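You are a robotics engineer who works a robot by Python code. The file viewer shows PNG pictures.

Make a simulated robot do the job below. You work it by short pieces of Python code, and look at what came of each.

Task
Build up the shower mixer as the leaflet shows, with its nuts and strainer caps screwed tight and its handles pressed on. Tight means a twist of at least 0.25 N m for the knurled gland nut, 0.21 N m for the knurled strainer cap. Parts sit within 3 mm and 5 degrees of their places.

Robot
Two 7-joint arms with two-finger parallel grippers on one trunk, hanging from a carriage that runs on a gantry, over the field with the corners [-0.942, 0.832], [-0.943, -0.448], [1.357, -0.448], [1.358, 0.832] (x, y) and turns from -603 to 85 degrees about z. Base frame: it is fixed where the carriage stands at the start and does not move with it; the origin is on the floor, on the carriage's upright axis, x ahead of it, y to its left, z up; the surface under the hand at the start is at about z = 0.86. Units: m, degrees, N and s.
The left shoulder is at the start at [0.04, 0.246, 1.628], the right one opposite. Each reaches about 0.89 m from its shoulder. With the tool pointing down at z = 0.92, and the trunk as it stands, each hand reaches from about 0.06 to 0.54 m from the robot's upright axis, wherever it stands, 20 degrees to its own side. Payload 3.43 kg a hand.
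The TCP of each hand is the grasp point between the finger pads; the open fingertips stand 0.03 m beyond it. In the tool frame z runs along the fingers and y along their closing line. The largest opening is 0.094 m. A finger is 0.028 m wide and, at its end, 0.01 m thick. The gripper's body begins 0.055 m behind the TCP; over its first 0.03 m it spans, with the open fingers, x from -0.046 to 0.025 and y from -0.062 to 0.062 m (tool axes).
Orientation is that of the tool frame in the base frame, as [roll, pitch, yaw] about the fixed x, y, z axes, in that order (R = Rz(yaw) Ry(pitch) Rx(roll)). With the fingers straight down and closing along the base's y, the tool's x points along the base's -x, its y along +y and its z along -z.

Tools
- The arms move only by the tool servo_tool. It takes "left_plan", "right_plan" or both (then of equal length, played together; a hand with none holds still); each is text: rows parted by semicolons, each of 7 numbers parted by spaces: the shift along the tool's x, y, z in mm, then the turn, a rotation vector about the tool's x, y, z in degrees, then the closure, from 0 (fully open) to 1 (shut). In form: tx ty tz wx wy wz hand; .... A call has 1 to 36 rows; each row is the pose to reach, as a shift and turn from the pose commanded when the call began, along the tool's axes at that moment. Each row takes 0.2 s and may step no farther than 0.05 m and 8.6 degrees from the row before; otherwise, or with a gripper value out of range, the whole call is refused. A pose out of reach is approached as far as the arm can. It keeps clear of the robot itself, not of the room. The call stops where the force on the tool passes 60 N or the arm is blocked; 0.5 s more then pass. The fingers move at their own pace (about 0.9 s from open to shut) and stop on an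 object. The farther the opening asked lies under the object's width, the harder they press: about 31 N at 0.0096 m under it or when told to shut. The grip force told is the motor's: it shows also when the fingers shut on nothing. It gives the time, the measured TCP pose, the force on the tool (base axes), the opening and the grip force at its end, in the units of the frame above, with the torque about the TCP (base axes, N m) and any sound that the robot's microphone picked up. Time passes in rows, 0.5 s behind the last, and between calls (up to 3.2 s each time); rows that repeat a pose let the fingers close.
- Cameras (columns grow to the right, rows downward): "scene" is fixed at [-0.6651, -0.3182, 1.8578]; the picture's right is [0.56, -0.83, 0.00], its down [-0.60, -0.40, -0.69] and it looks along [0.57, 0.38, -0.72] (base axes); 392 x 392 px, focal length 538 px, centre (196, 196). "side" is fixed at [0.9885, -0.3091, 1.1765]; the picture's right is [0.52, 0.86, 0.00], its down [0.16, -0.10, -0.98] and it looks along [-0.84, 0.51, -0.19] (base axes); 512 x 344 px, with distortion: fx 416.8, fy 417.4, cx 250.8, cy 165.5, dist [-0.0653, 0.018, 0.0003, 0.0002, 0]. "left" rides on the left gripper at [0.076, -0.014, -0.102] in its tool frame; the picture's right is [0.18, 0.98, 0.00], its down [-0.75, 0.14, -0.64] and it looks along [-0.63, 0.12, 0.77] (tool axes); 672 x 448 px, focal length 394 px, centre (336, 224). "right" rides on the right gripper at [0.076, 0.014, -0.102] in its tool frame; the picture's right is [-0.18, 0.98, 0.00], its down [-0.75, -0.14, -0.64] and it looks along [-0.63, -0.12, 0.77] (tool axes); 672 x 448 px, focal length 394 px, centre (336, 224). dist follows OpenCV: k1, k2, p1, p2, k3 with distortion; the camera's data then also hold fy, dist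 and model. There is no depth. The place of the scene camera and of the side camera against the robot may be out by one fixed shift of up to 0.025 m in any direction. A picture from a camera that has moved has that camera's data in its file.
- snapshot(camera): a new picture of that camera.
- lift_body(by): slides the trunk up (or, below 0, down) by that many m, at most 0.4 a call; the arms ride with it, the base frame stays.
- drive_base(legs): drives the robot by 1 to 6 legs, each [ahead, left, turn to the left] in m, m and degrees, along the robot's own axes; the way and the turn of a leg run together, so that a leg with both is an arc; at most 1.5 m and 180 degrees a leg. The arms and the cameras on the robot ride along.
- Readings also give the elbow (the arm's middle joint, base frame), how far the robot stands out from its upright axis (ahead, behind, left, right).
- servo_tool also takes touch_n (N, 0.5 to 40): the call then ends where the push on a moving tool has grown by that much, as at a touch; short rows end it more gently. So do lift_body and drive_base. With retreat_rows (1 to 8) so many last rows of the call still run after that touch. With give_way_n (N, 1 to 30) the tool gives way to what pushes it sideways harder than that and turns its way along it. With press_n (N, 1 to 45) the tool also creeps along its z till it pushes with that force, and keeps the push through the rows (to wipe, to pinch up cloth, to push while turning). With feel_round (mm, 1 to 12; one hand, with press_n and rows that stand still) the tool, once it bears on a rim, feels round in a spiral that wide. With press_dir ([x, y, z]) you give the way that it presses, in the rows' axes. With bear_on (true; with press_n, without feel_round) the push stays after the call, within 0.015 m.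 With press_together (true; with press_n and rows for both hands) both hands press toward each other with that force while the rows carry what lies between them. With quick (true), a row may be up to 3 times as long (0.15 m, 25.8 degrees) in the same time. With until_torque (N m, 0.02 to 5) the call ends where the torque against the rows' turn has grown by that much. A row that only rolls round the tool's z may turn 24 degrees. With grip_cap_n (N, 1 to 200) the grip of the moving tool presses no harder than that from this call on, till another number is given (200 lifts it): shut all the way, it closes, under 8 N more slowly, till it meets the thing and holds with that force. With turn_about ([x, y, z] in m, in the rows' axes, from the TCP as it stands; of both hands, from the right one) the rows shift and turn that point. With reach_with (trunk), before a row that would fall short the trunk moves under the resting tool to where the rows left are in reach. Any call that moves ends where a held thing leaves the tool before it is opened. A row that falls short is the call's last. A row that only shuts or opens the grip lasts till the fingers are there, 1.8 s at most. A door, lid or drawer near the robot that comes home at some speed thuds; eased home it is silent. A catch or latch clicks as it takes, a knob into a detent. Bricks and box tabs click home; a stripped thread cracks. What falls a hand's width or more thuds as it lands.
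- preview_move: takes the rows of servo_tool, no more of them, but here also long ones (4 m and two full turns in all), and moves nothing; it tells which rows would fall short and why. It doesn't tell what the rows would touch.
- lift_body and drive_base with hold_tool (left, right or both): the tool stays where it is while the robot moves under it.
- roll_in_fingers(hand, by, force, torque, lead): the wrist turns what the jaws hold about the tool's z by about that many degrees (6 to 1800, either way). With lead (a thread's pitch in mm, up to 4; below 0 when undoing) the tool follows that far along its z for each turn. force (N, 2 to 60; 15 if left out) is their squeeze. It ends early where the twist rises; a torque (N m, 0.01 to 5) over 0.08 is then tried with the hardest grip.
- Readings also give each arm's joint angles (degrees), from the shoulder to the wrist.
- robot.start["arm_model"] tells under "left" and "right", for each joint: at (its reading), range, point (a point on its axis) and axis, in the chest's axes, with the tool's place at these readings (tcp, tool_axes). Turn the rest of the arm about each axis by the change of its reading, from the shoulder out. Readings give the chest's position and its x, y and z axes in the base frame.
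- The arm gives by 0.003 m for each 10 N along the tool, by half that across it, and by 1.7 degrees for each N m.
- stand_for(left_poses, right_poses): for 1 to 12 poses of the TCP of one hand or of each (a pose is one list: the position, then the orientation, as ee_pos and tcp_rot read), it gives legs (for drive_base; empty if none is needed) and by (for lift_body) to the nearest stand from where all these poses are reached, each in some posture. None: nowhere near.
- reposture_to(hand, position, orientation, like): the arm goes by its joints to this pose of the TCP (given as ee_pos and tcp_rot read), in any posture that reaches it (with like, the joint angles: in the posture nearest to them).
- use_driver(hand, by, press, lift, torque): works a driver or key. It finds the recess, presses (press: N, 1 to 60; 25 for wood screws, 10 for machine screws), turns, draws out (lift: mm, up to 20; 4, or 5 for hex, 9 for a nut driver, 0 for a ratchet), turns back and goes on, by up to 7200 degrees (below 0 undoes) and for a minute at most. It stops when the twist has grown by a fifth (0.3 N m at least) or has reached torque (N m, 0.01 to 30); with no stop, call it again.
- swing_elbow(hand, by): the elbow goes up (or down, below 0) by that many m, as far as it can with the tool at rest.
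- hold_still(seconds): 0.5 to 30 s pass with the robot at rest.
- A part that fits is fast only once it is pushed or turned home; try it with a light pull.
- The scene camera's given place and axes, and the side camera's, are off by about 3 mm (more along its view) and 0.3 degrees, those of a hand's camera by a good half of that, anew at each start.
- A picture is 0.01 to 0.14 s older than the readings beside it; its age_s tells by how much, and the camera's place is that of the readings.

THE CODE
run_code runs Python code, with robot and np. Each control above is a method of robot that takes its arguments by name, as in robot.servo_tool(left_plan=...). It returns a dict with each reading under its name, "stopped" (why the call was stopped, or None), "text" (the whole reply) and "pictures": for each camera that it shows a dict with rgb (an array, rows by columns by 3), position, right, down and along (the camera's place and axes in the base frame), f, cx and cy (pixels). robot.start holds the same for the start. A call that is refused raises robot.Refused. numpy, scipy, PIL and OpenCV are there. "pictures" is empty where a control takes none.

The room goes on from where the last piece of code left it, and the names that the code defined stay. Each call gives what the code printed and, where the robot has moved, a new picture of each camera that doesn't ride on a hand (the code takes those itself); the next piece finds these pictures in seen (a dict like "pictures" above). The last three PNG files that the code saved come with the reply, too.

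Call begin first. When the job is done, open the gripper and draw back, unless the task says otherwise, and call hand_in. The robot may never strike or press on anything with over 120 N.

Request:
begin()

```text
The code runs in /workdir/runs/start0.
time: 0.0
left_ee_pos: [0.2344, 0.3141, 1.1681]
left_tcp_rot: [180.0, 0.0, -180.0]
left_wrist_force: [0.0, -0.4, 0.2]
left_moment: [0.04, -0.01, 0.02]
left_finger_gap: 0.0937
left_gripper_force: 0.0
left_joint angles: [-32.5, -1.4, 8.4, 132.4, 18.5, -100.5, -26.0]
left_elbow: [-0.1137, 0.2426, 1.3265]
right_ee_pos: [0.3891, 0.0488, 1.123]
right_tcp_rot: [179.9, 0.1, -180.0]
right_wrist_force: [-0.1, -0.6, -1.0]
right_moment: [0.03, 0.02, 0.01]
right_finger_gap: 0.0941
right_gripper_force: 0.2
right_joint angles: [8.3, -7.0, -39.7, 86.0, 0.2, -96.8, 40.1]
right_elbow: [0.1159, -0.1826, 1.301]
trunk travel left (down, up): [-0.781, 0.0]
robot x, y, heading: [-0.0009, 0.0007, -0.1]
stands out: [0.443, 0.184, 0.376, 0.31]
chest position: [0.0, 0.0004, 1.628]
chest axes: [[1.0, 0.0, 0.0], [0.0, 1.0, 0.0], [0.0, 0.0, 1.0]]
at 0 s; pictures: scene, side
```

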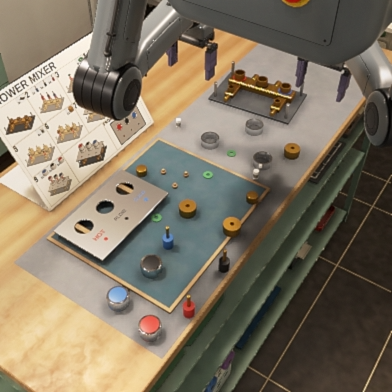

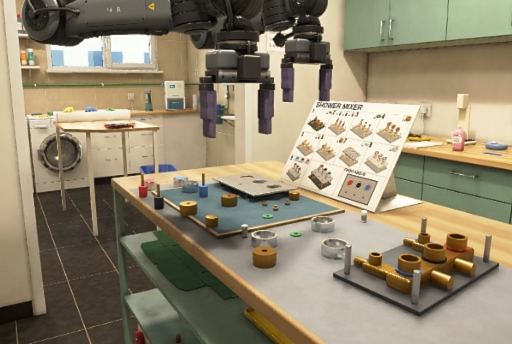

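```python
import json
from PIL import Image
print({k:(v if k not in('pictures','text') else None) for k,v in robot.start.items()})
def save(p,name,scale=1):
    im=Image.fromarray(p['rgb'])
    if scale!=1: im=im.resize((int(im.width*scale),int(im.height*scale)),Image.LANCZOS)
    im.save(name)
l=robot.snapshot(camera='left'); r=robot.snapshot(camera='right')
print(l.keys()); print(l['text'])
L=l['pictures']['left'];R=r['pictures']['right']
print({k:v for k,v in L.items() if k!='rgb'})
save(L,'l.png');save(R,'r.png')
save(robot.start['pictures']['scene'],'s.png',3)
```

```text
{'stopped': None, 'text': None, 'time': 0.0, 'left_ee_pos': [0.2344, 0.3141, 1.1681], 'left_tcp_rot': [180.0, 0.0, -180.0], 'left_wrist_force': [0.0, -0.4, 0.2], 'left_moment': [0.04, -0.01, 0.02], 'left_finger_gap': 0.0937, 'left_gripper_force': 0.0, 'left_joint angles': [-32.5, -1.4, 8.4, 132.4, 18.5, -100.5, -26.0], 'left_elbow': [-0.1137, 0.2426, 1.3265], 'right_ee_pos': [0.3891, 0.0488, 1.123], 'right_tcp_rot': [179.9, 0.1, -180.0], 'right_wrist_force': [-0.1, -0.6, -1.0], 'right_moment': [0.03, 0.02, 0.01], 'right_finger_gap': 0.0941, 'right_gripper_force': 0.2, 'right_joint angles': [8.3, -7.0, -39.7, 86.0, 0.2, -96.8, 40.1], 'right_elbow': [0.1159, -0.1826, 1.301], 'trunk travel left (down, up)': [-0.781, 0.0], 'robot x, y, heading': [-0.0009, 0.0007, -0.1], 'stands out': [0.443, 0.184, 0.376, 0.31], 'chest position': [0.0, 0.0004, 1.628], 'chest axes': [[1.0, 0.0, 0.0], [0.0, 1.0, 0.0], [0.0, 0.0, 1.0]], 'pictures': None, 'arm_model': {'left': {'at': [-32.48, -1.37, 8.37, 132.36, 18.54, -100.55, -26.04], 'range': [[-66.0, 170.0], [-23.0, 147.0], [-147.0, 147.0], [2.0, 144.0], [-84.0, 84.0], [-115.0, 115.0], [-172.0, 172.0]], 'point': [[0.04, 0.1732, 0.0], [0.04, 0.2462, 0.0], [-0.0146, 0.2438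, -0.0857], [-0.1158, 0.2426, -0.3024], [0.1659, 0.2801, -0.284], [0.2349, 0.3139, -0.2697], [0.2349, 0.3139, -0.3247]], 'axis': [[0.0, -1.0, 0.0], [0.8436, 0.0, -0.5369], [0.5368, 0.0239, 0.8434], [0.1355, -0.9891, -0.0582], [-0.1645, -0.0804, 0.9831], [0.4391, -0.8985, 0.0], [0.0, 0.0, 1.0]], 'slides': [False, False, False, False, False, False, False], 'tcp': [0.2349, 0.3139, -0.4597], 'tool_axes': [[-1.0, 0.0, 0.0], [0.0, 1.0, 0.0], [0.0, 0.0, -1.0]]}, 'right': {'at': [8.33, -6.96, -39.72, 86.0, 0.17, -96.84, 40.05], 'range': [[-66.0, 170.0], [-23.0, 147.0], [-147.0, 147.0], [2.0, 144.0], [-84.0, 84.0], [-115.0, 115.0], [-172.0, 172.0]], 'point': [[0.04, -0.1732, 0.0], [0.04, -0.2462, 0.0], [0.0546, -0.2339, -0.0998], [0.1122, -0.1853, -0.3269], [0.3296, -0.0014, -0.3242], [0.389, 0.0485, -0.3149], [0.389, 0.0485, -0.3699]], 'axis': [[0.0, -1.0, 0.0], [-0.9894, 0.0, -0.1449], [0.1438, 0.1212, -0.9822], [0.6458, -0.7635, 0.0003], [0.0912, 0.0767, -0.9929], [0.6435, -0.7655, 0.0], [0.0, 0.0001, -1.0]], 'slides': [False, False, False, False, False, False, False], 'tcp': [0.389, 0.0485, -0.5049], 'tool_axes': [[-1.0, 0.0, 0.0], [0.0, 1.0, 0.0001], [0.0, 0.0001, -1.0]]}}}
dict_keys(['stopped', 'text', 'taken', 'pictures'])
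taken
{'position': array([0.1584, 0.3011, 1.2721]), 'right': array([-1.838e-01,  9.830e-01, -3.000e-04]), 'down': array([0.7536, 0.1411, 0.6421]), 'along': array([ 0.6311,  0.1178, -0.7666]), 'f': 394.0, 'cx': 336.0, 'cy': 224.0, 'age_s': 0.034}
at 0 s; pictures: l.png, r.png, s.png
```

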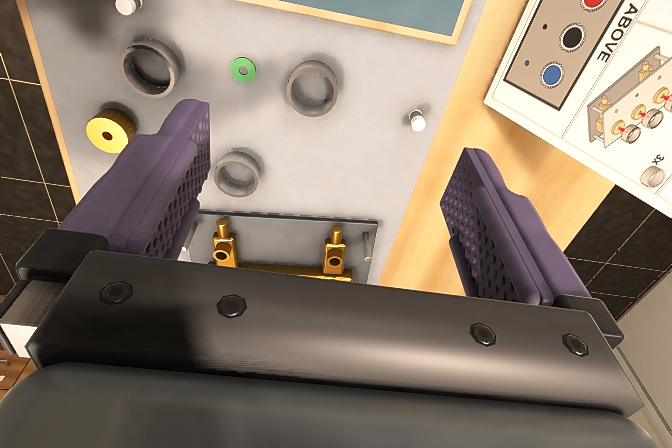

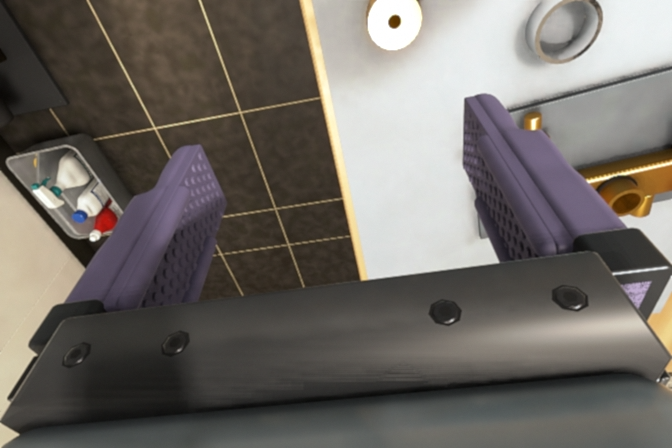

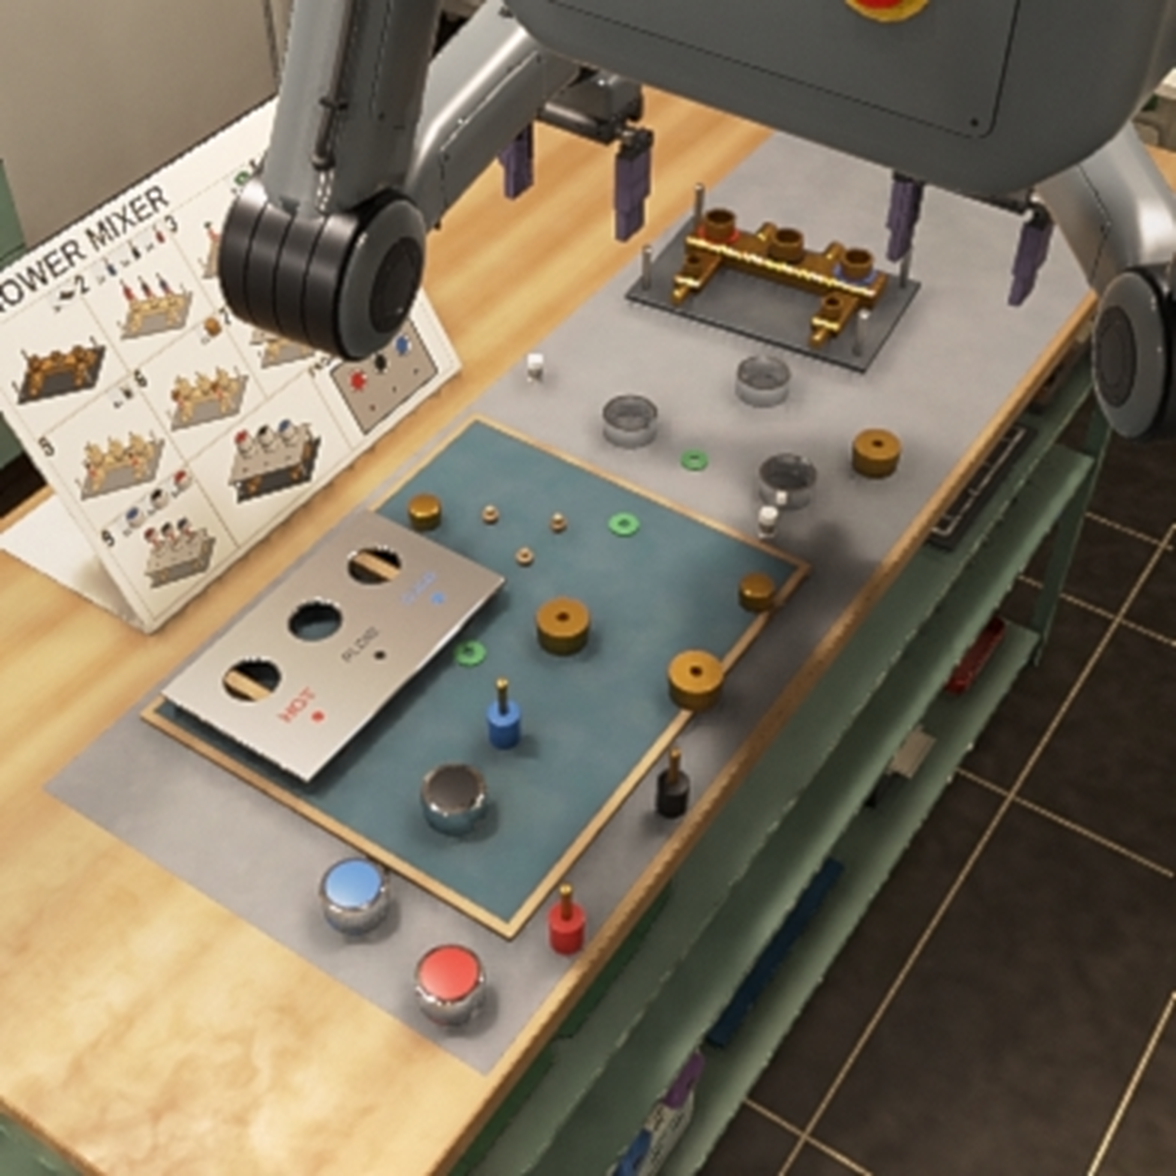

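```python
from scipy.spatial.transform import Rotation as Rot
import cv2, time
def Rm(rpy): return Rot.from_euler('xyz',rpy,degrees=True).as_matrix()
def rpy(R): return Rot.from_matrix(R).as_euler('xyz',degrees=True)
def ray(p,u,v):
    if 'dist' in p and p.get('dist') is not None:
        K=np.array([[p['f'],0,p['cx']],[0,p.get('fy',p['f']),p['cy']],[0,0,1]])
        x,y=cv2.undistortPoints(np.array([[[u,v]]],float),K,np.array(p['dist'],float))[0,0]
    else:
        x=(u-p['cx'])/p['f'];y=(v-p['cy'])/p['f']
    d=np.array(p['along'])+x*np.array(p['right'])+y*np.array(p['down'])
    return np.array(p['position'],float),d/np.linalg.norm(d)
def bp(p,u,v,z):
    o,d=ray(p,u,v); return o+d*(z-o[2])/d[2]
def proj(p,X):
    X=np.asarray(X,float)-np.array(p['position'])
    z=X@np.array(p['along']);x=X@np.array(p['right'])/z;y=X@np.array(p['down'])/z
    return np.stack([p['cx']+p['f']*x,p['cy']+p['f']*y],-1)
def tri(obs):
    A=np.zeros((3,3));b=np.zeros(3);rs=[]
    for p,u,v in obs:
        o,d=ray(p,u,v);M=np.eye(3)-np.outer(d,d);A+=M;b+=M@o;rs.append((o,M))
    X=np.linalg.solve(A,b)
    return X,[round(float(np.linalg.norm(M@(X-o))*1000),2) for o,M in rs]
np.set_printoptions(precision=4,suppress=True,linewidth=160)
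S0=robot.start['pictures']['scene'];D0=robot.start['pictures']['side']
print({k:v for k,v in D0.items() if k!='rgb'})
pts={'leafBL':(150,630),'leafBR':(460,368),'bodyc':(787,270),'plate':(335,650),'red h':(450,1000),'blue h':(355,910),'black h':(453,810),'redc':(567,940),'blackc':(672,805),'bluec':(504,735),'nut1':(562,640),'nut2':(695,695),'nut3':(876,462),'tray1':(145,715),'tray2':(508,935),'tray3':(808,570),'tray4':(475,418),'edge1':(420,1176),'edge2':(1095,305)}
for k,(u,v) in pts.items(): print(k,bp(S0,u/3,v/3,0.86))
save(D0,'d.png',3)
```

```text
{'position': array([ 0.9885, -0.3091,  1.1765]), 'right': array([0.5176, 0.8556, 0.    ]), 'down': array([ 0.1628, -0.0985, -0.9817]), 'along': array([-0.84  ,  0.5081, -0.1903]), 'f': 416.8, 'cx': 250.8, 'cy': 165.5, 'fy': 417.4, 'dist': array([-0.0653,  0.018 ,  0.0003,  0.0002,  0.    ]), 'model': 'radial', 'age_s': 0.036}
leafBL [-0.1168  0.4891  0.86  ]
leafBR [0.305  0.4837 0.86  ]
bodyc [0.6278 0.2967 0.86  ]
plate [-0.048   0.3467  0.86  ]
red h [-0.2511  0.0736  0.86  ]
blue h [-0.2318  0.1737  0.86  ]
black h [-0.1226  0.1684  0.86  ]
redc [-0.1674  0.0335  0.86  ]
blackc [-0.0265  0.0335  0.86  ]
bluec [-0.0427  0.1787  0.86  ]
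nut1 [0.0653 0.1976 0.86  ]
nut2 [0.0759 0.0752 0.86  ]
nut3 [0.4084 0.0816 0.86  ]
tray1 [-0.1852  0.4275  0.86  ]
tray2 [-0.1873  0.0705  0.86  ]
tray3 [0.2504 0.067  0.86  ]
tray4 [0.2525 0.4264 0.86  ]
edge1 [-0.3607  0.0142  0.86  ]
edge2 [0.75   0.0045 0.86  ]
at 0 s; pictures: d.png
```

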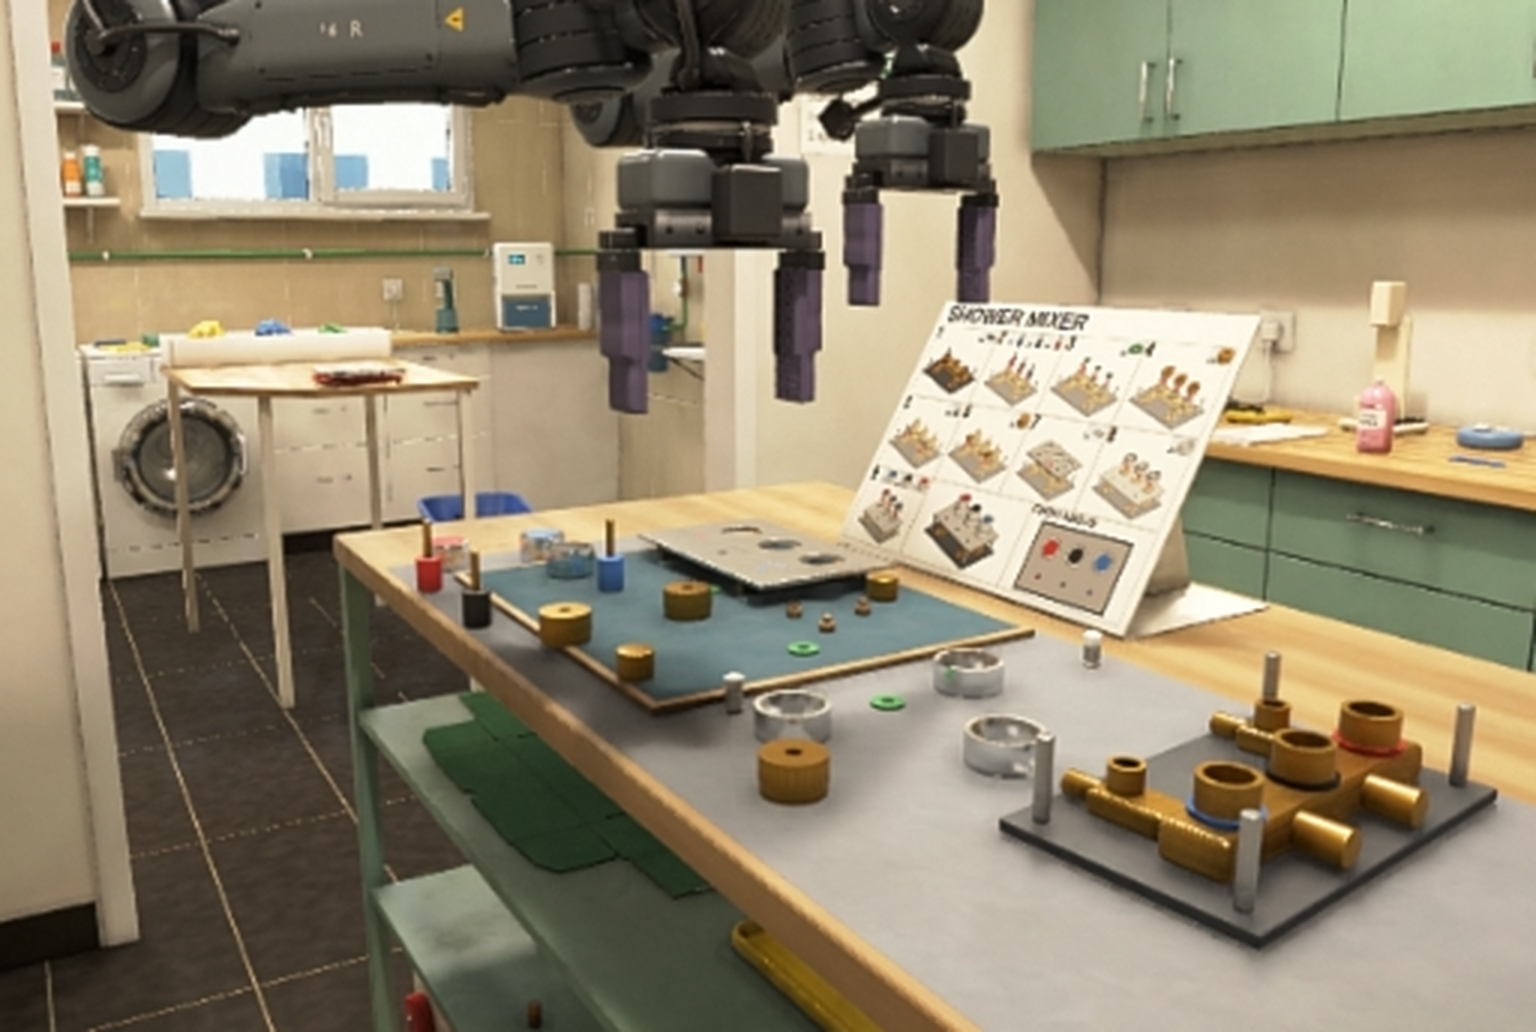

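```python
ST={'r':robot.start}
GRIP={'left':0.0,'right':0.0}
def upd(r):
    if 'left_ee_pos' in r: ST['r']=r
    return r
def pose(h='left'):
    r=ST['r']; return np.array(r[h+'_ee_pos']),Rm(r[h+'_tcp_rot'])
def brief(h='left',r=None):
    r=r or ST['r']
    print('t',r['time'],h,r[h+'_ee_pos'],r[h+'_tcp_rot'],'F',r[h+'_wrist_force'],'M',r[h+'_moment'],'gap',r[h+'_finger_gap'],'gf',r[h+'_gripper_force'],'stop',r['stopped'], {k:v for k,v in r.items() if 'sound' in k or 'heard' in k})
def Rd(yaw,tilt=0,side=0):
    # tool down; yaw = heading in which the camera looks; tilt = fingers lean toward that heading
    return Rot.from_euler('z',yaw,degrees=True).as_matrix()@Rot.from_euler('y',-tilt,degrees=True).as_matrix()@Rot.from_euler('x',side,degrees=True).as_matrix()@np.diag([-1.,1,-1])
def mkrows(p0,R0,wps,g,step=0.03,astep=7.0):
    rows=[];pp,RR=p0,R0
    for (p,R) in wps:
        p=np.array(p,float)
        rv=Rot.from_matrix(RR.T@R).as_rotvec()
        n=max(1,int(np.ceil(np.linalg.norm(p-pp)/step-1e-6)),int(np.ceil(np.degrees(np.linalg.norm(rv))/astep-1e-6)))
        for i in range(1,n+1):
            s=i/n
            pi=pp+(p-pp)*s;Ri=RR@Rot.from_rotvec(rv*s).as_matrix()
            rows.append(list(R0.T@(pi-p0)*1000)+list(np.degrees(Rot.from_matrix(R0.T@Ri).as_rotvec()))+[g])
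        pp,RR=p,R
    return rows
def txt(rows): return '; '.join(' '.join('%.3f'%x for x in r) for r in rows)
def servo(h,rows,**kw):
    r=upd(robot.servo_tool(**{h+'_plan':txt(rows)},**kw)); GRIP[h]=rows[-1][6]; return r
def preview(h,p,R):
    p0,R0=pose(h); rows=mkrows(p0,R0,[(p,R)],GRIP[h],0.045,8.0)
    r=robot.preview_move(**{h+'_plan':txt(rows[:36])}); print(r['text'])
def move(h,p=None,R=None,g=None,step=0.035,astep=7.5,hold=0,**kw):
    g=GRIP[h] if g is None else g
    p0,R0=pose(h)
    p=p0 if p is None else np.array(p,float); R=R0 if R is None else R
    for _ in range(6):
        p0,R0=pose(h)
        rows=mkrows(p0,R0,[(p,R)],g,step,astep)
        last=len(rows)+hold<=36
        rows=rows+[rows[-1]]*hold if last else rows[:30]
        r=servo(h,rows,**kw)
        if r['stopped'] or last: break
    return r
def snap(c='left',name=None,scale=1):
    p=robot.snapshot(camera=c)['pictures'][c]
    if name: save(p,name,scale)
    return p
def crop(p,name,u0,v0,u1,v1,s=4):
    Image.fromarray(p['rgb']).crop((u0,v0,u1,v1)).resize((int((u1-u0)*s),int((v1-v0)*s)),Image.BICUBIC).save(name)
print(rpy(Rd(0)),rpy(Rd(90,40)),Rd(90,40)[:,2])
preview('left',[0.2,0.36,1.12],Rd(90,35))
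preview('left',[0.1,0.36,1.12],Rd(90,35))
```

```text
[180.   0. 180.] [180.  40. -90.] [ 0.      0.6428 -0.766 ]
every row is in reach
every row is in reach
at 0 s; pictures: scene, side
```

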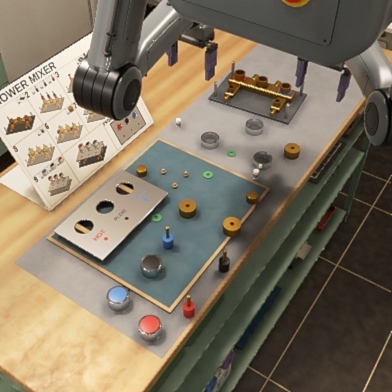

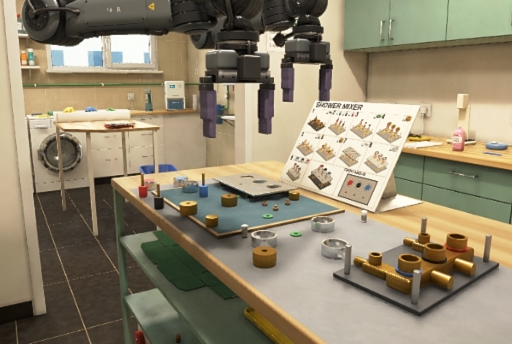

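```python
r=move('left',[0.12,0.33,1.12],Rd(90,40));brief()
print(r['text'])
P=snap('left','l.png',2)
```

```text
t 3.1 left [0.12, 0.3291, 1.1203] [179.9, 40.2, -90.0] F [0.2, 0.2, -0.5] M [-0.02, -0.03, -0.04] gap 0.0937 gf 0.0 stop None {}
time: 3.1
left_ee_pos: [0.12, 0.3291, 1.1203]
left_tcp_rot: [179.9, 40.2, -90.0]
left_wrist_force: [0.2, 0.2, -0.5]
left_moment: [-0.02, -0.03, -0.04]
left_finger_gap: 0.0937
left_gripper_force: 0.0
left_joint angles: [-0.7, 59.0, -78.3, 126.1, 10.8, -108.0, 159.0]
left_elbow: [0.0439, 0.5201, 1.4269]
right_ee_pos: [0.3891, 0.049, 1.123]
right_tcp_rot: [179.9, 0.1, -180.0]
right_wrist_force: [0.3, -0.1, 0.3]
right_moment: [0.0, 0.03, -0.03]
right_finger_gap: 0.0941
right_gripper_force: 0.0
right_joint angles: [8.3, -7.0, -39.7, 86.0, 0.2, -96.8, 40.1]
right_elbow: [0.1159, -0.1826, 1.301]
left joints allow a turn about the tool's z of: [140.0, -20.0]
trunk travel left (down, up): [-0.781, 0.0]
robot x, y, heading: [-0.0009, 0.0007, -0.1]
stands out: [0.443, 0.094, 0.591, 0.31]
chest position: [0.0, 0.0005, 1.6281]
chest axes: [[1.0, 0.0, 0.0], [0.0, 1.0, 0.0001], [0.0, -0.0001, 1.0]]
at 3 s; pictures: scene, side, l.png
```

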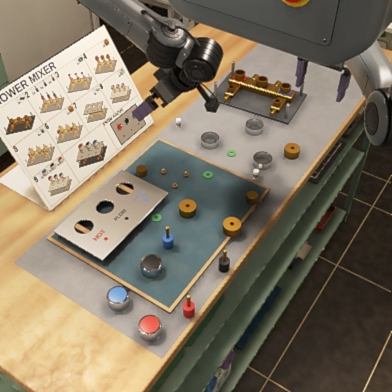

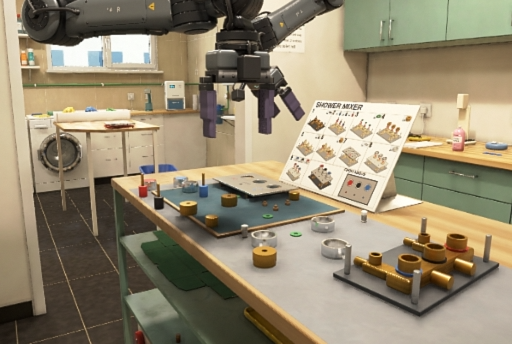

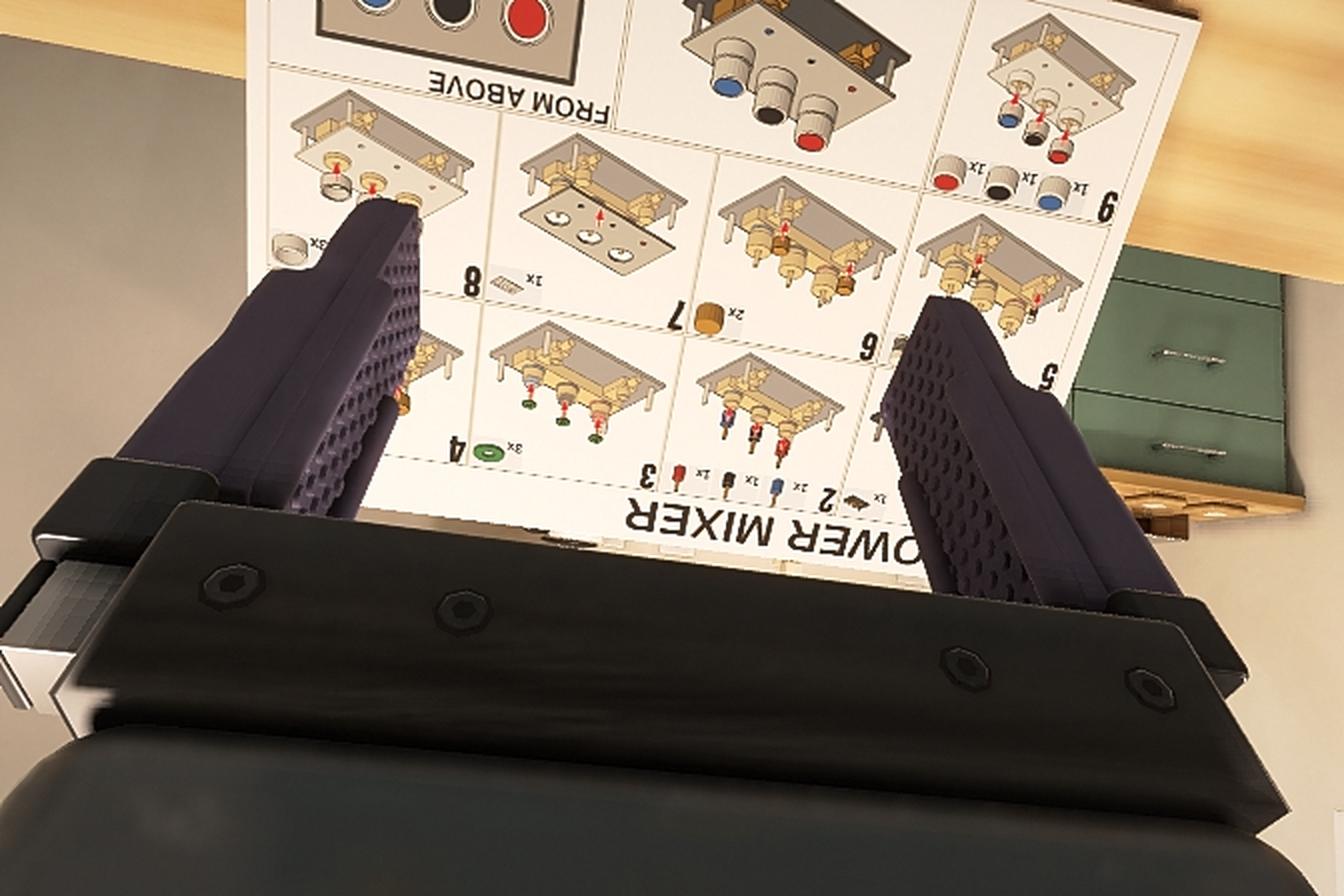

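```python
print(tri([(seen['scene'],100,26),(seen['side'],1260/3,315/3)]), tri([(seen['scene'],153,123),(seen['side'],1125/3,637/3)]), tri([(seen['scene'],50,210),(seen['side'],833/3,553/3),(P,600,6)]))
def rsave(p,name,box=(0,0,672,300),s=2.2):
    Image.fromarray(p['rgb']).crop(box).rotate(180).resize((int((box[2]-box[0])*s),int((box[3]-box[1])*s)),Image.LANCZOS).save(name)
r=move('left',[0.17,0.40,1.17],Rd(90,40));brief()
P2=snap('left');rsave(P2,'l.png')
```

```text
(array([0.2896, 0.6307, 1.129 ]), [2.53, 2.53]) (array([0.2957, 0.4766, 0.865 ]), [2.51, 2.51]) (array([-0.1212,  0.4822,  0.8589]), [6.62, 16.15, 9.67])
t 4.2 left [0.1692, 0.4028, 1.1698] [-179.9, 39.7, -90.0] F [-0.2, -0.5, -0.1] M [0.0, -0.05, 0.0] gap 0.0937 gf 0.0 stop None {}
at 4 s; pictures: scene, side, l.png
```

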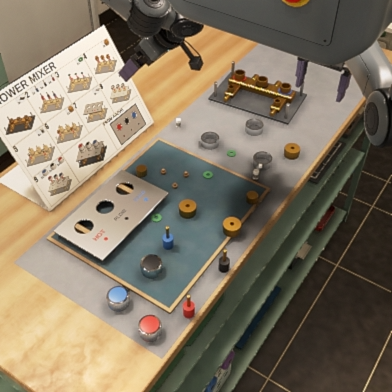

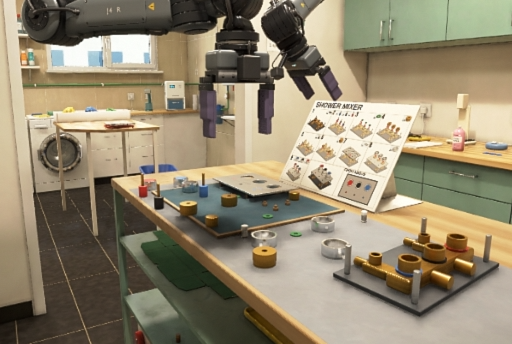

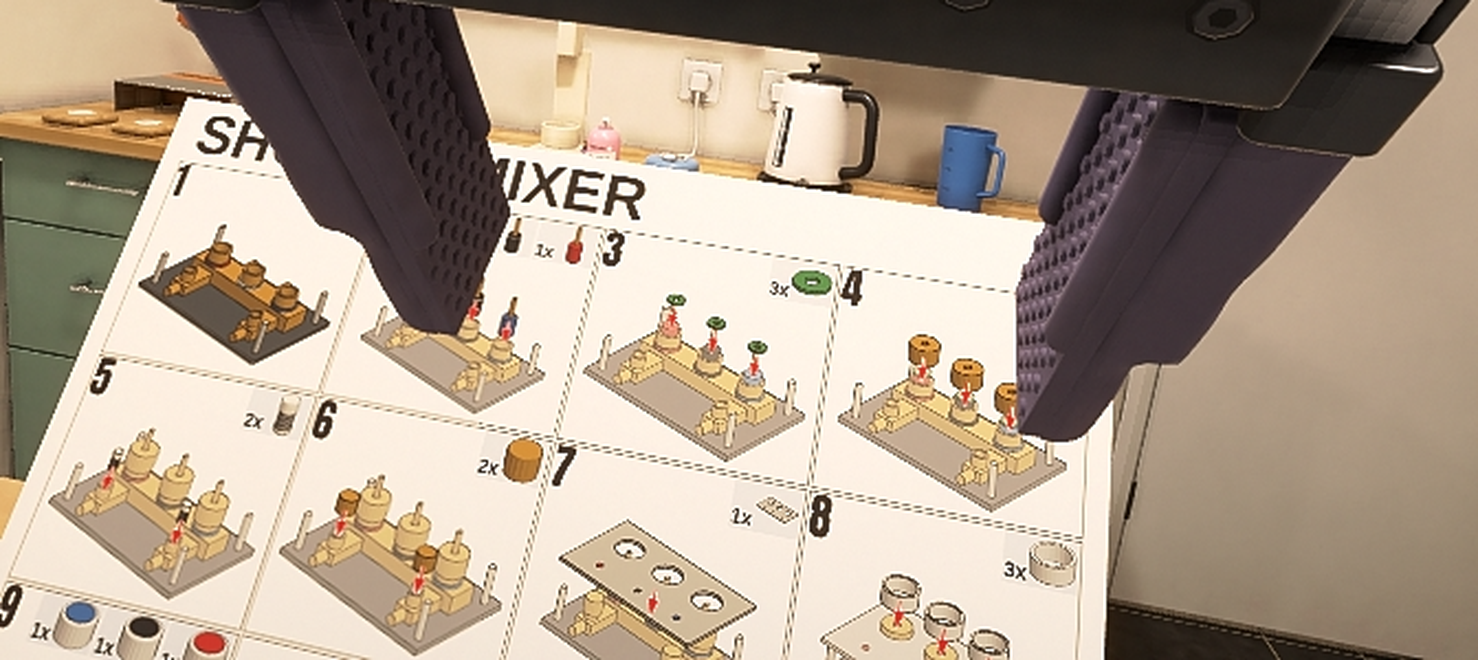

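```python
r=move('left',[0.20,0.51,1.10],Rd(90,40));brief()
P2=snap('left');rsave(P2,'l.png')
r=move('left',[0.20,0.47,1.025],Rd(90,40));brief()
P3=snap('left');rsave(P3,'l2.png')
r=move('left',[0.17,0.43,0.99],Rd(90,30));brief()
P4=snap('left');rsave(P4,'l3.png')
print(r['left_elbow'],r['left_joint angles'])
```

```text
t 5.7 left [0.2005, 0.5074, 1.0986] [-179.8, 40.3, -89.9] F [-0.7, 0.6, -0.2] M [-0.01, -0.02, -0.01] gap 0.0937 gf 0.0 stop None {}
t 6.7 left [0.2018, 0.471, 1.0245] [179.8, 39.8, -89.9] F [-0.4, 0.0, -0.4] M [0.02, 0.01, 0.0] gap 0.0937 gf 0.0 stop None {}
t 7.6 left [0.168, 0.4314, 0.9902] [-179.9, 30.2, -90.3] F [-0.2, -0.2, -1.2] M [-0.02, 0.01, -0.01] gap 0.0937 gf 0.0 stop None {}
[-0.1031, 0.3994, 1.3607] [-34.2, 28.8, -18.8, 97.8, 38.6, -66.4, 86.1]
at 8 s; pictures: scene, side, l.png, l2.png, l3.png
```

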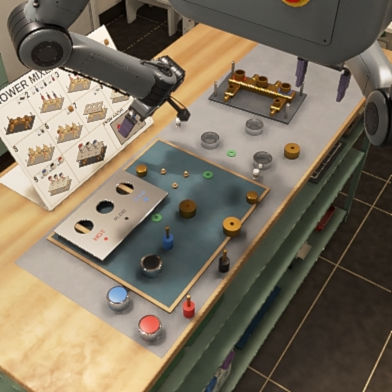

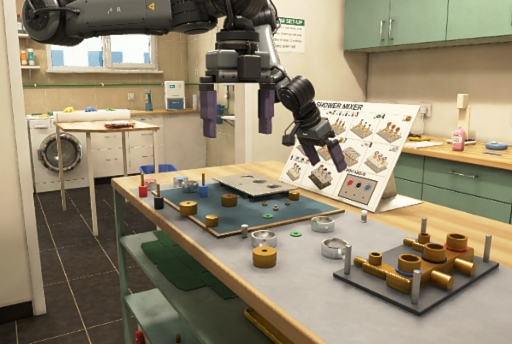

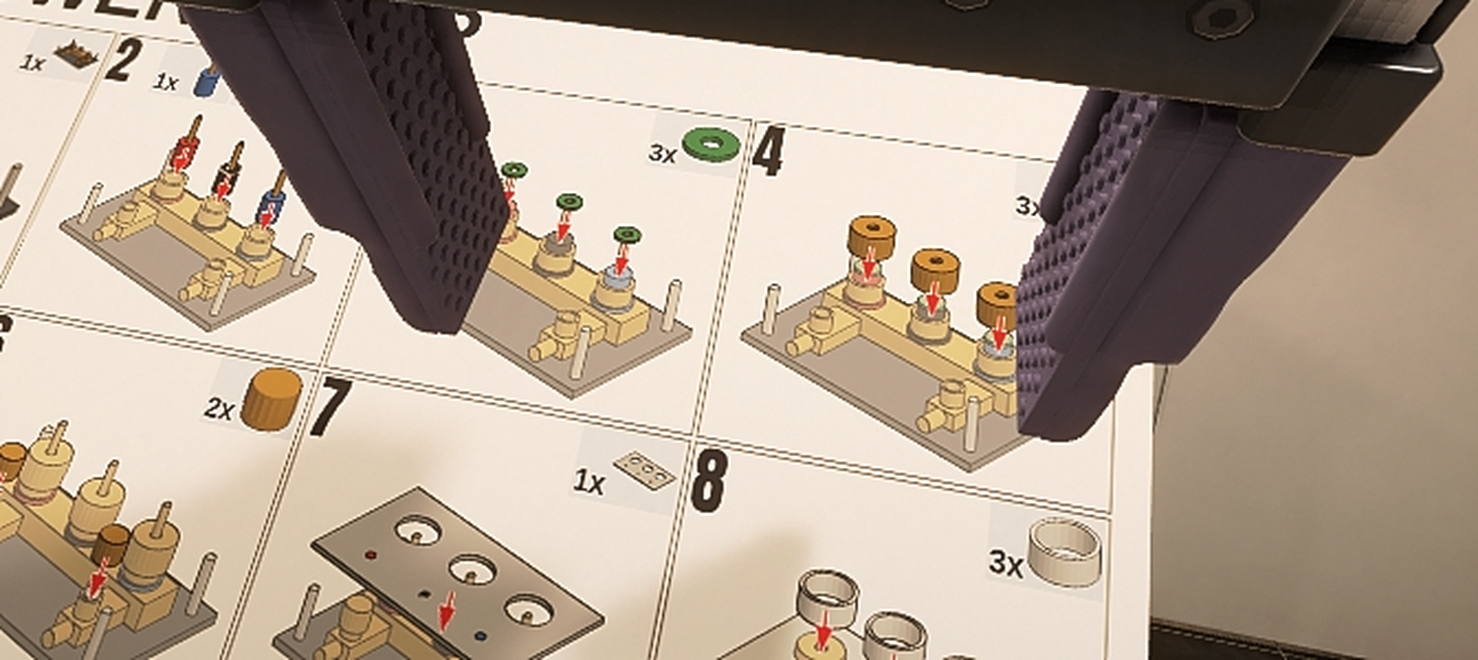

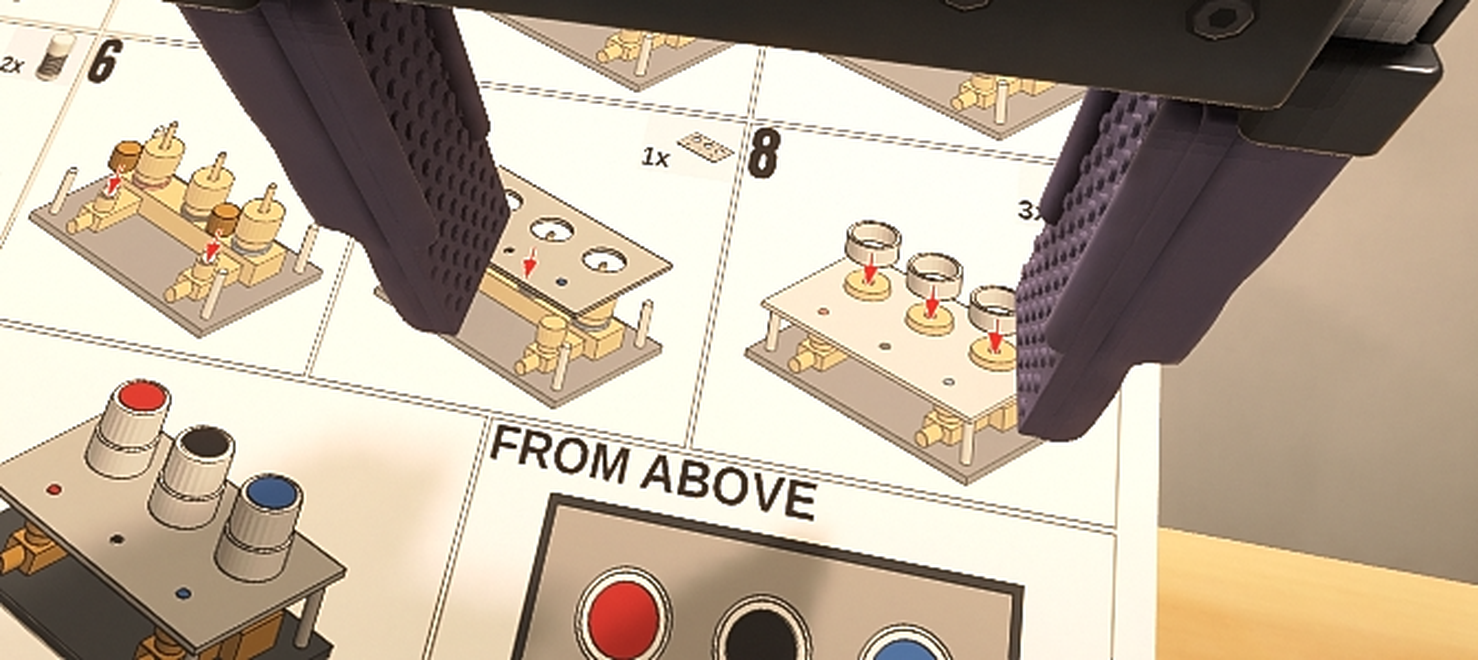

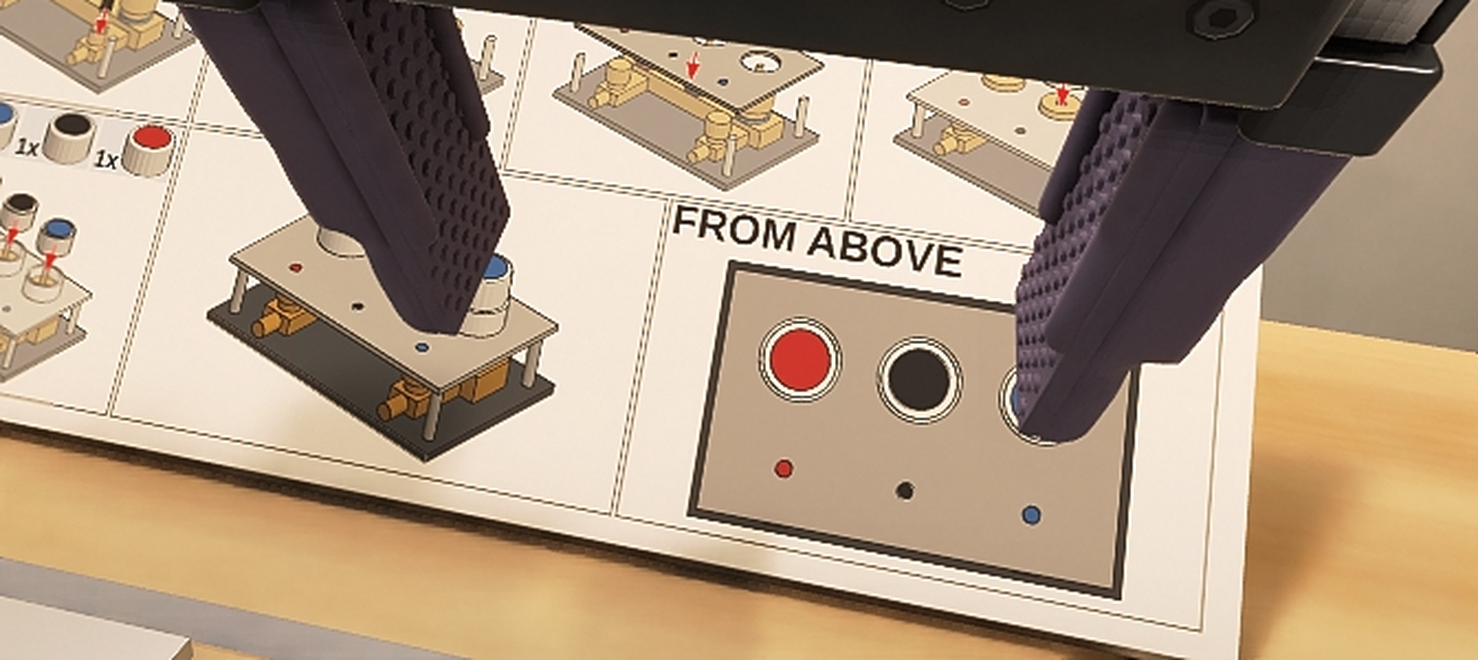

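```python
r=move('left',[0.17,0.42,1.02],Rd(90,30))
r=upd(robot.drive_base(legs=[[-0.18,0,0]]));brief();print(r['robot x, y, heading'])
r=move('left',[-0.02,0.43,0.99],Rd(90,30));brief()
P5=snap('left');rsave(P5,'l3.png')
r=move('left',[-0.02,0.47,1.025],Rd(90,40));brief()
P6=snap('left');rsave(P6,'l2.png')
r=move('left',[-0.02,0.51,1.10],Rd(90,40));brief()
P7=snap('left');rsave(P7,'l.png')
```

```text
t 10.0 left [-0.0105, 0.4192, 1.0226] [179.6, 29.8, -90.1] F [0.5, 0.5, -0.3] M [-0.03, -0.04, 0.02] gap 0.0937 gf 0.0 stop None {}
[-0.1851, -0.0011, -0.0]
t 10.9 left [-0.0207, 0.43, 0.9893] [-179.9, 30.1, -89.8] F [0.8, 0.3, 0.3] M [-0.04, 0.02, 0.0] gap 0.0937 gf 0.1 stop None {}
t 12.3 left [-0.0174, 0.4707, 1.0239] [-179.8, 39.9, -90.1] F [0.0, -0.6, 0.2] M [0.0, 0.04, 0.02] gap 0.0937 gf 0.0 stop None {}
t 13.5 left [-0.0229, 0.5094, 1.0997] [-179.8, 39.8, -90.2] F [0.1, 0.4, 0.4] M [-0.03, 0.01, 0.0] gap 0.0937 gf 0.1 stop None {}
at 14 s; pictures: scene, side, l3.png, l2.png, l.png
```

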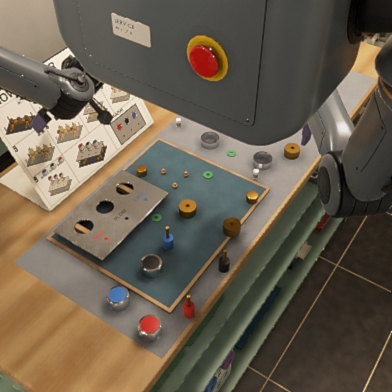

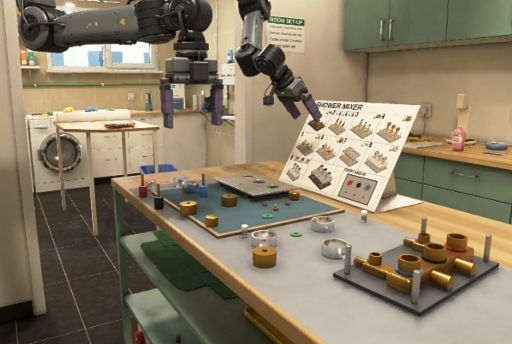

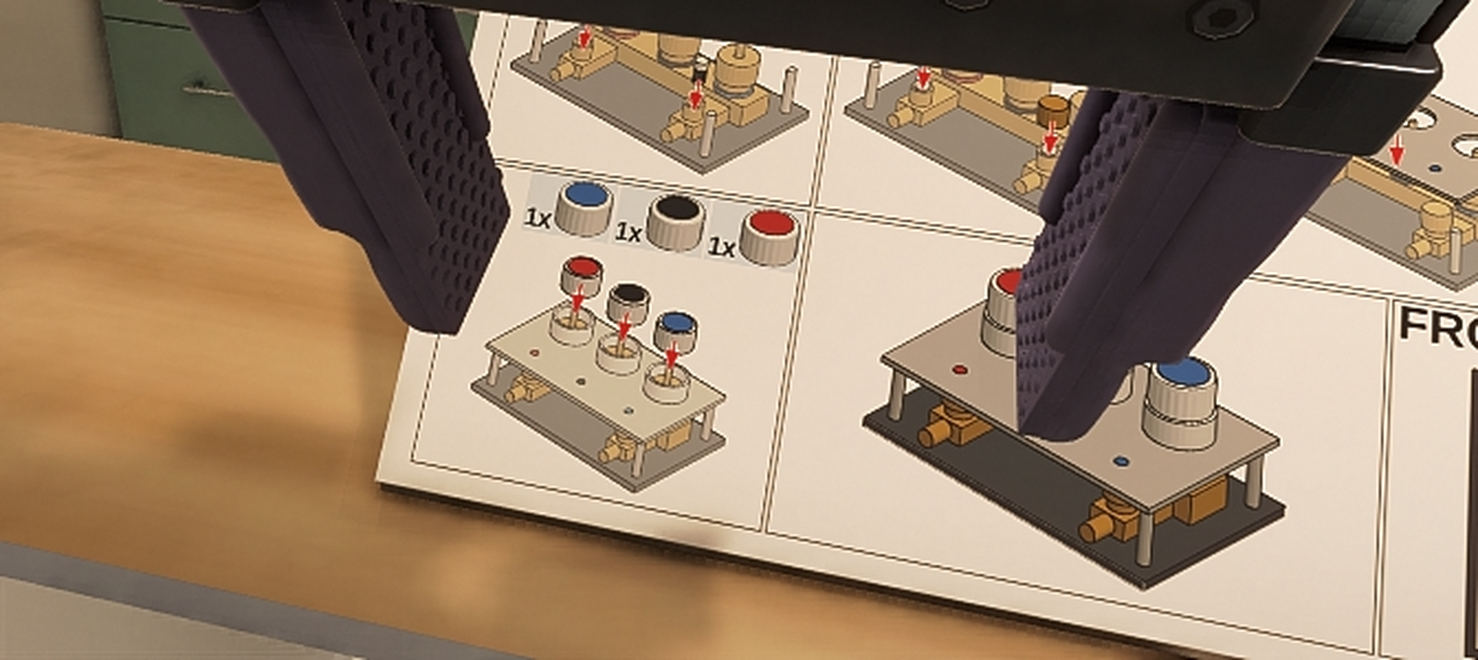

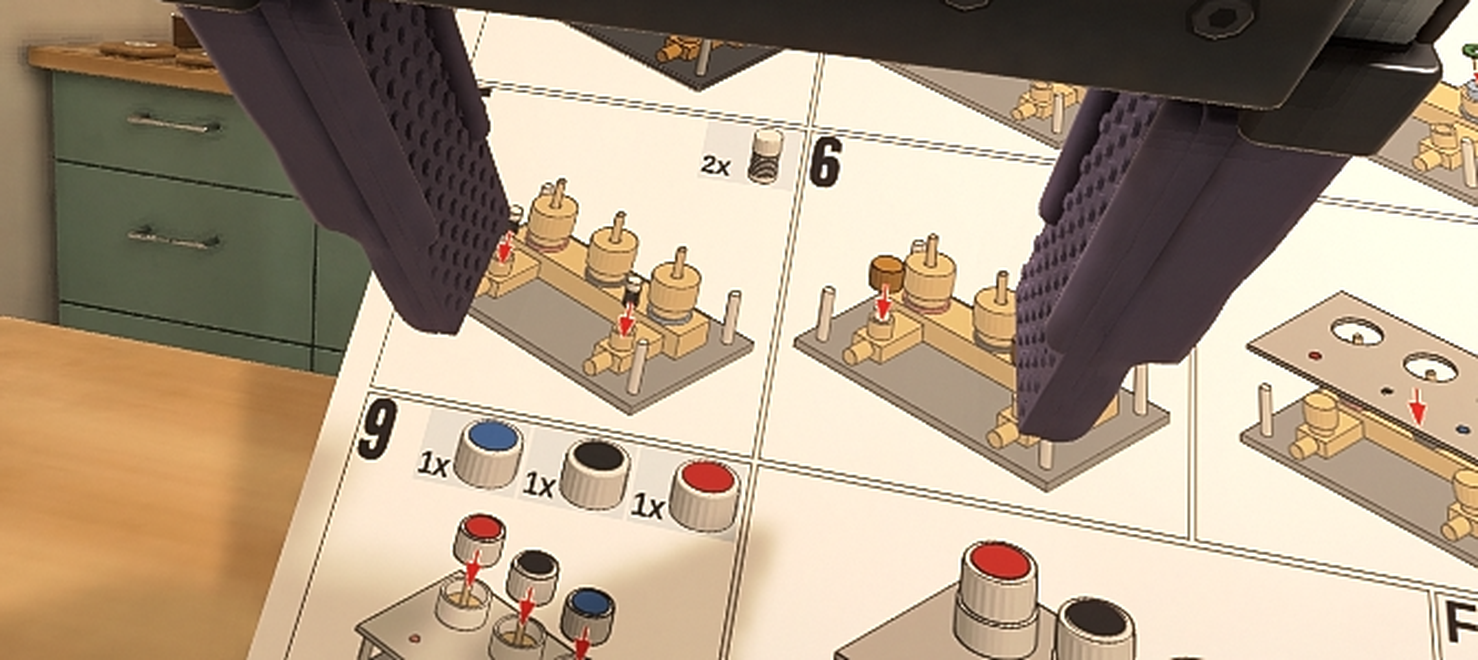

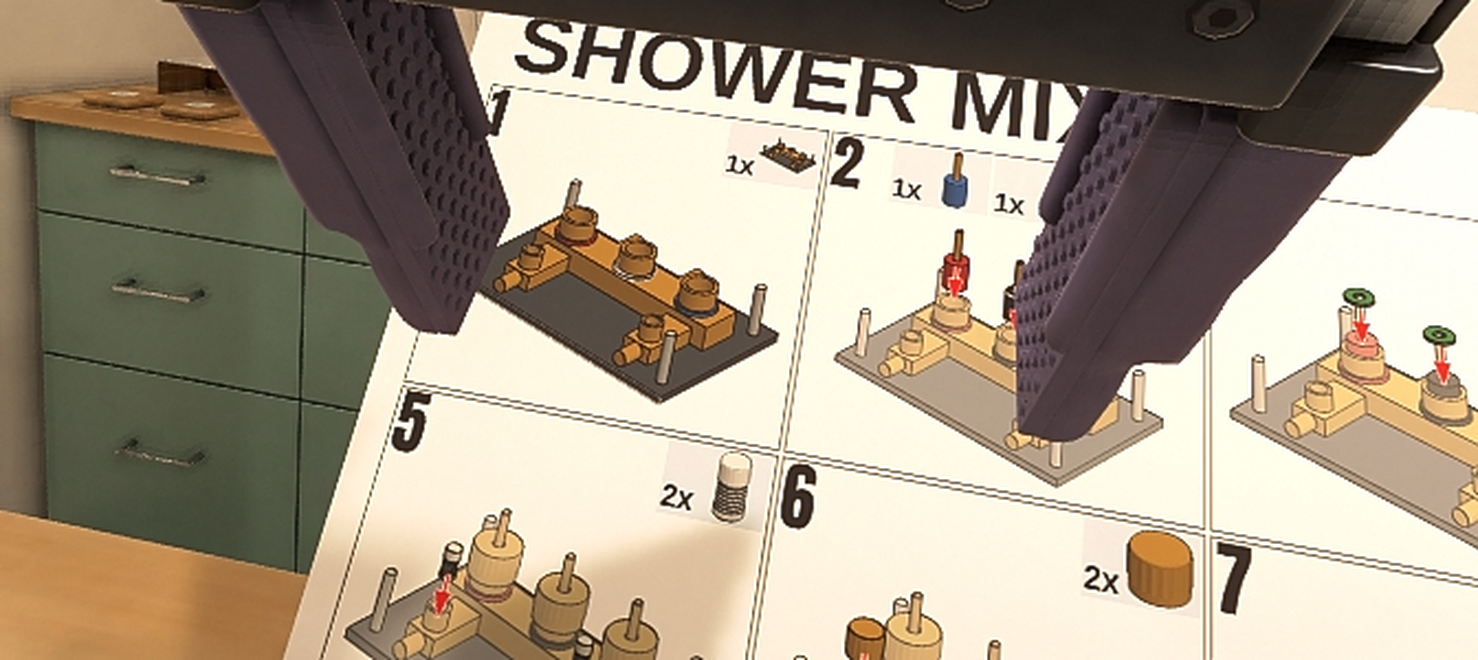

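```python
r=move('left',[0.0,0.40,1.12],Rd(90,20))
r=move('left',[0.05,0.30,1.10],Rd(0,0),hold=2);brief();print(r['left_joint angles'],r['left_elbow'])
r=upd(robot.drive_base(legs=[[-0.30,-0.1,0]]));brief();print(r['robot x, y, heading'])
r=move('left',[-0.17,0.12,1.05],Rd(0,-15),hold=2);brief();print(r['left_joint angles'],r['left_elbow'])
V={}
V['a1']=snap('left','l.png',2)
r=move('left',[-0.12,0.30,1.05],Rd(0,-15),hold=2);brief();print(r['left_joint angles'],r['left_elbow'])
V['a2']=snap('left','l2.png',2)
```

```text
t 18.0 left [0.0492, 0.3021, 1.1015] [179.8, -0.1, -179.9] F [0.8, -0.1, 0.5] M [-0.06, 0.0, 0.0] gap 0.0937 gf 0.1 stop None {}
[-32.0, -8.8, 14.1, 122.3, -2.7, -89.3, -13.6] [-0.2985, 0.2013, 1.3283]
t 20.4 left [-0.2565, 0.2024, 1.1007] [179.9, -0.1, -179.1] F [-0.4, 0.4, 0.9] M [0.0, -0.01, 0.0] gap 0.0937 gf 0.1 stop None {}
[-0.4855, -0.1025, 0.7]
t 21.9 left [-0.1674, 0.1164, 1.047] [179.9, -15.1, 180.0] F [-0.4, 0.7, -0.5] M [0.01, -0.01, 0.02] gap 0.0937 gf 0.1 stop None {}
[-9.7, -0.1, -4.6, 95.5, 0.7, -100.8, 3.5] [-0.4773, 0.1411, 1.2884]
t 23.7 left [-0.1206, 0.3038, 1.0505] [179.9, -15.0, 180.0] F [0.0, -0.3, -0.2] M [-0.01, 0.0, 0.0] gap 0.0937 gf 0.0 stop None {}
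[1.9, 5.3, 18.9, 82.1, -4.8, -99.8, -15.3] [-0.4104, 0.1875, 1.2931]
at 24 s; pictures: scene, side, l.png, l2.png
```

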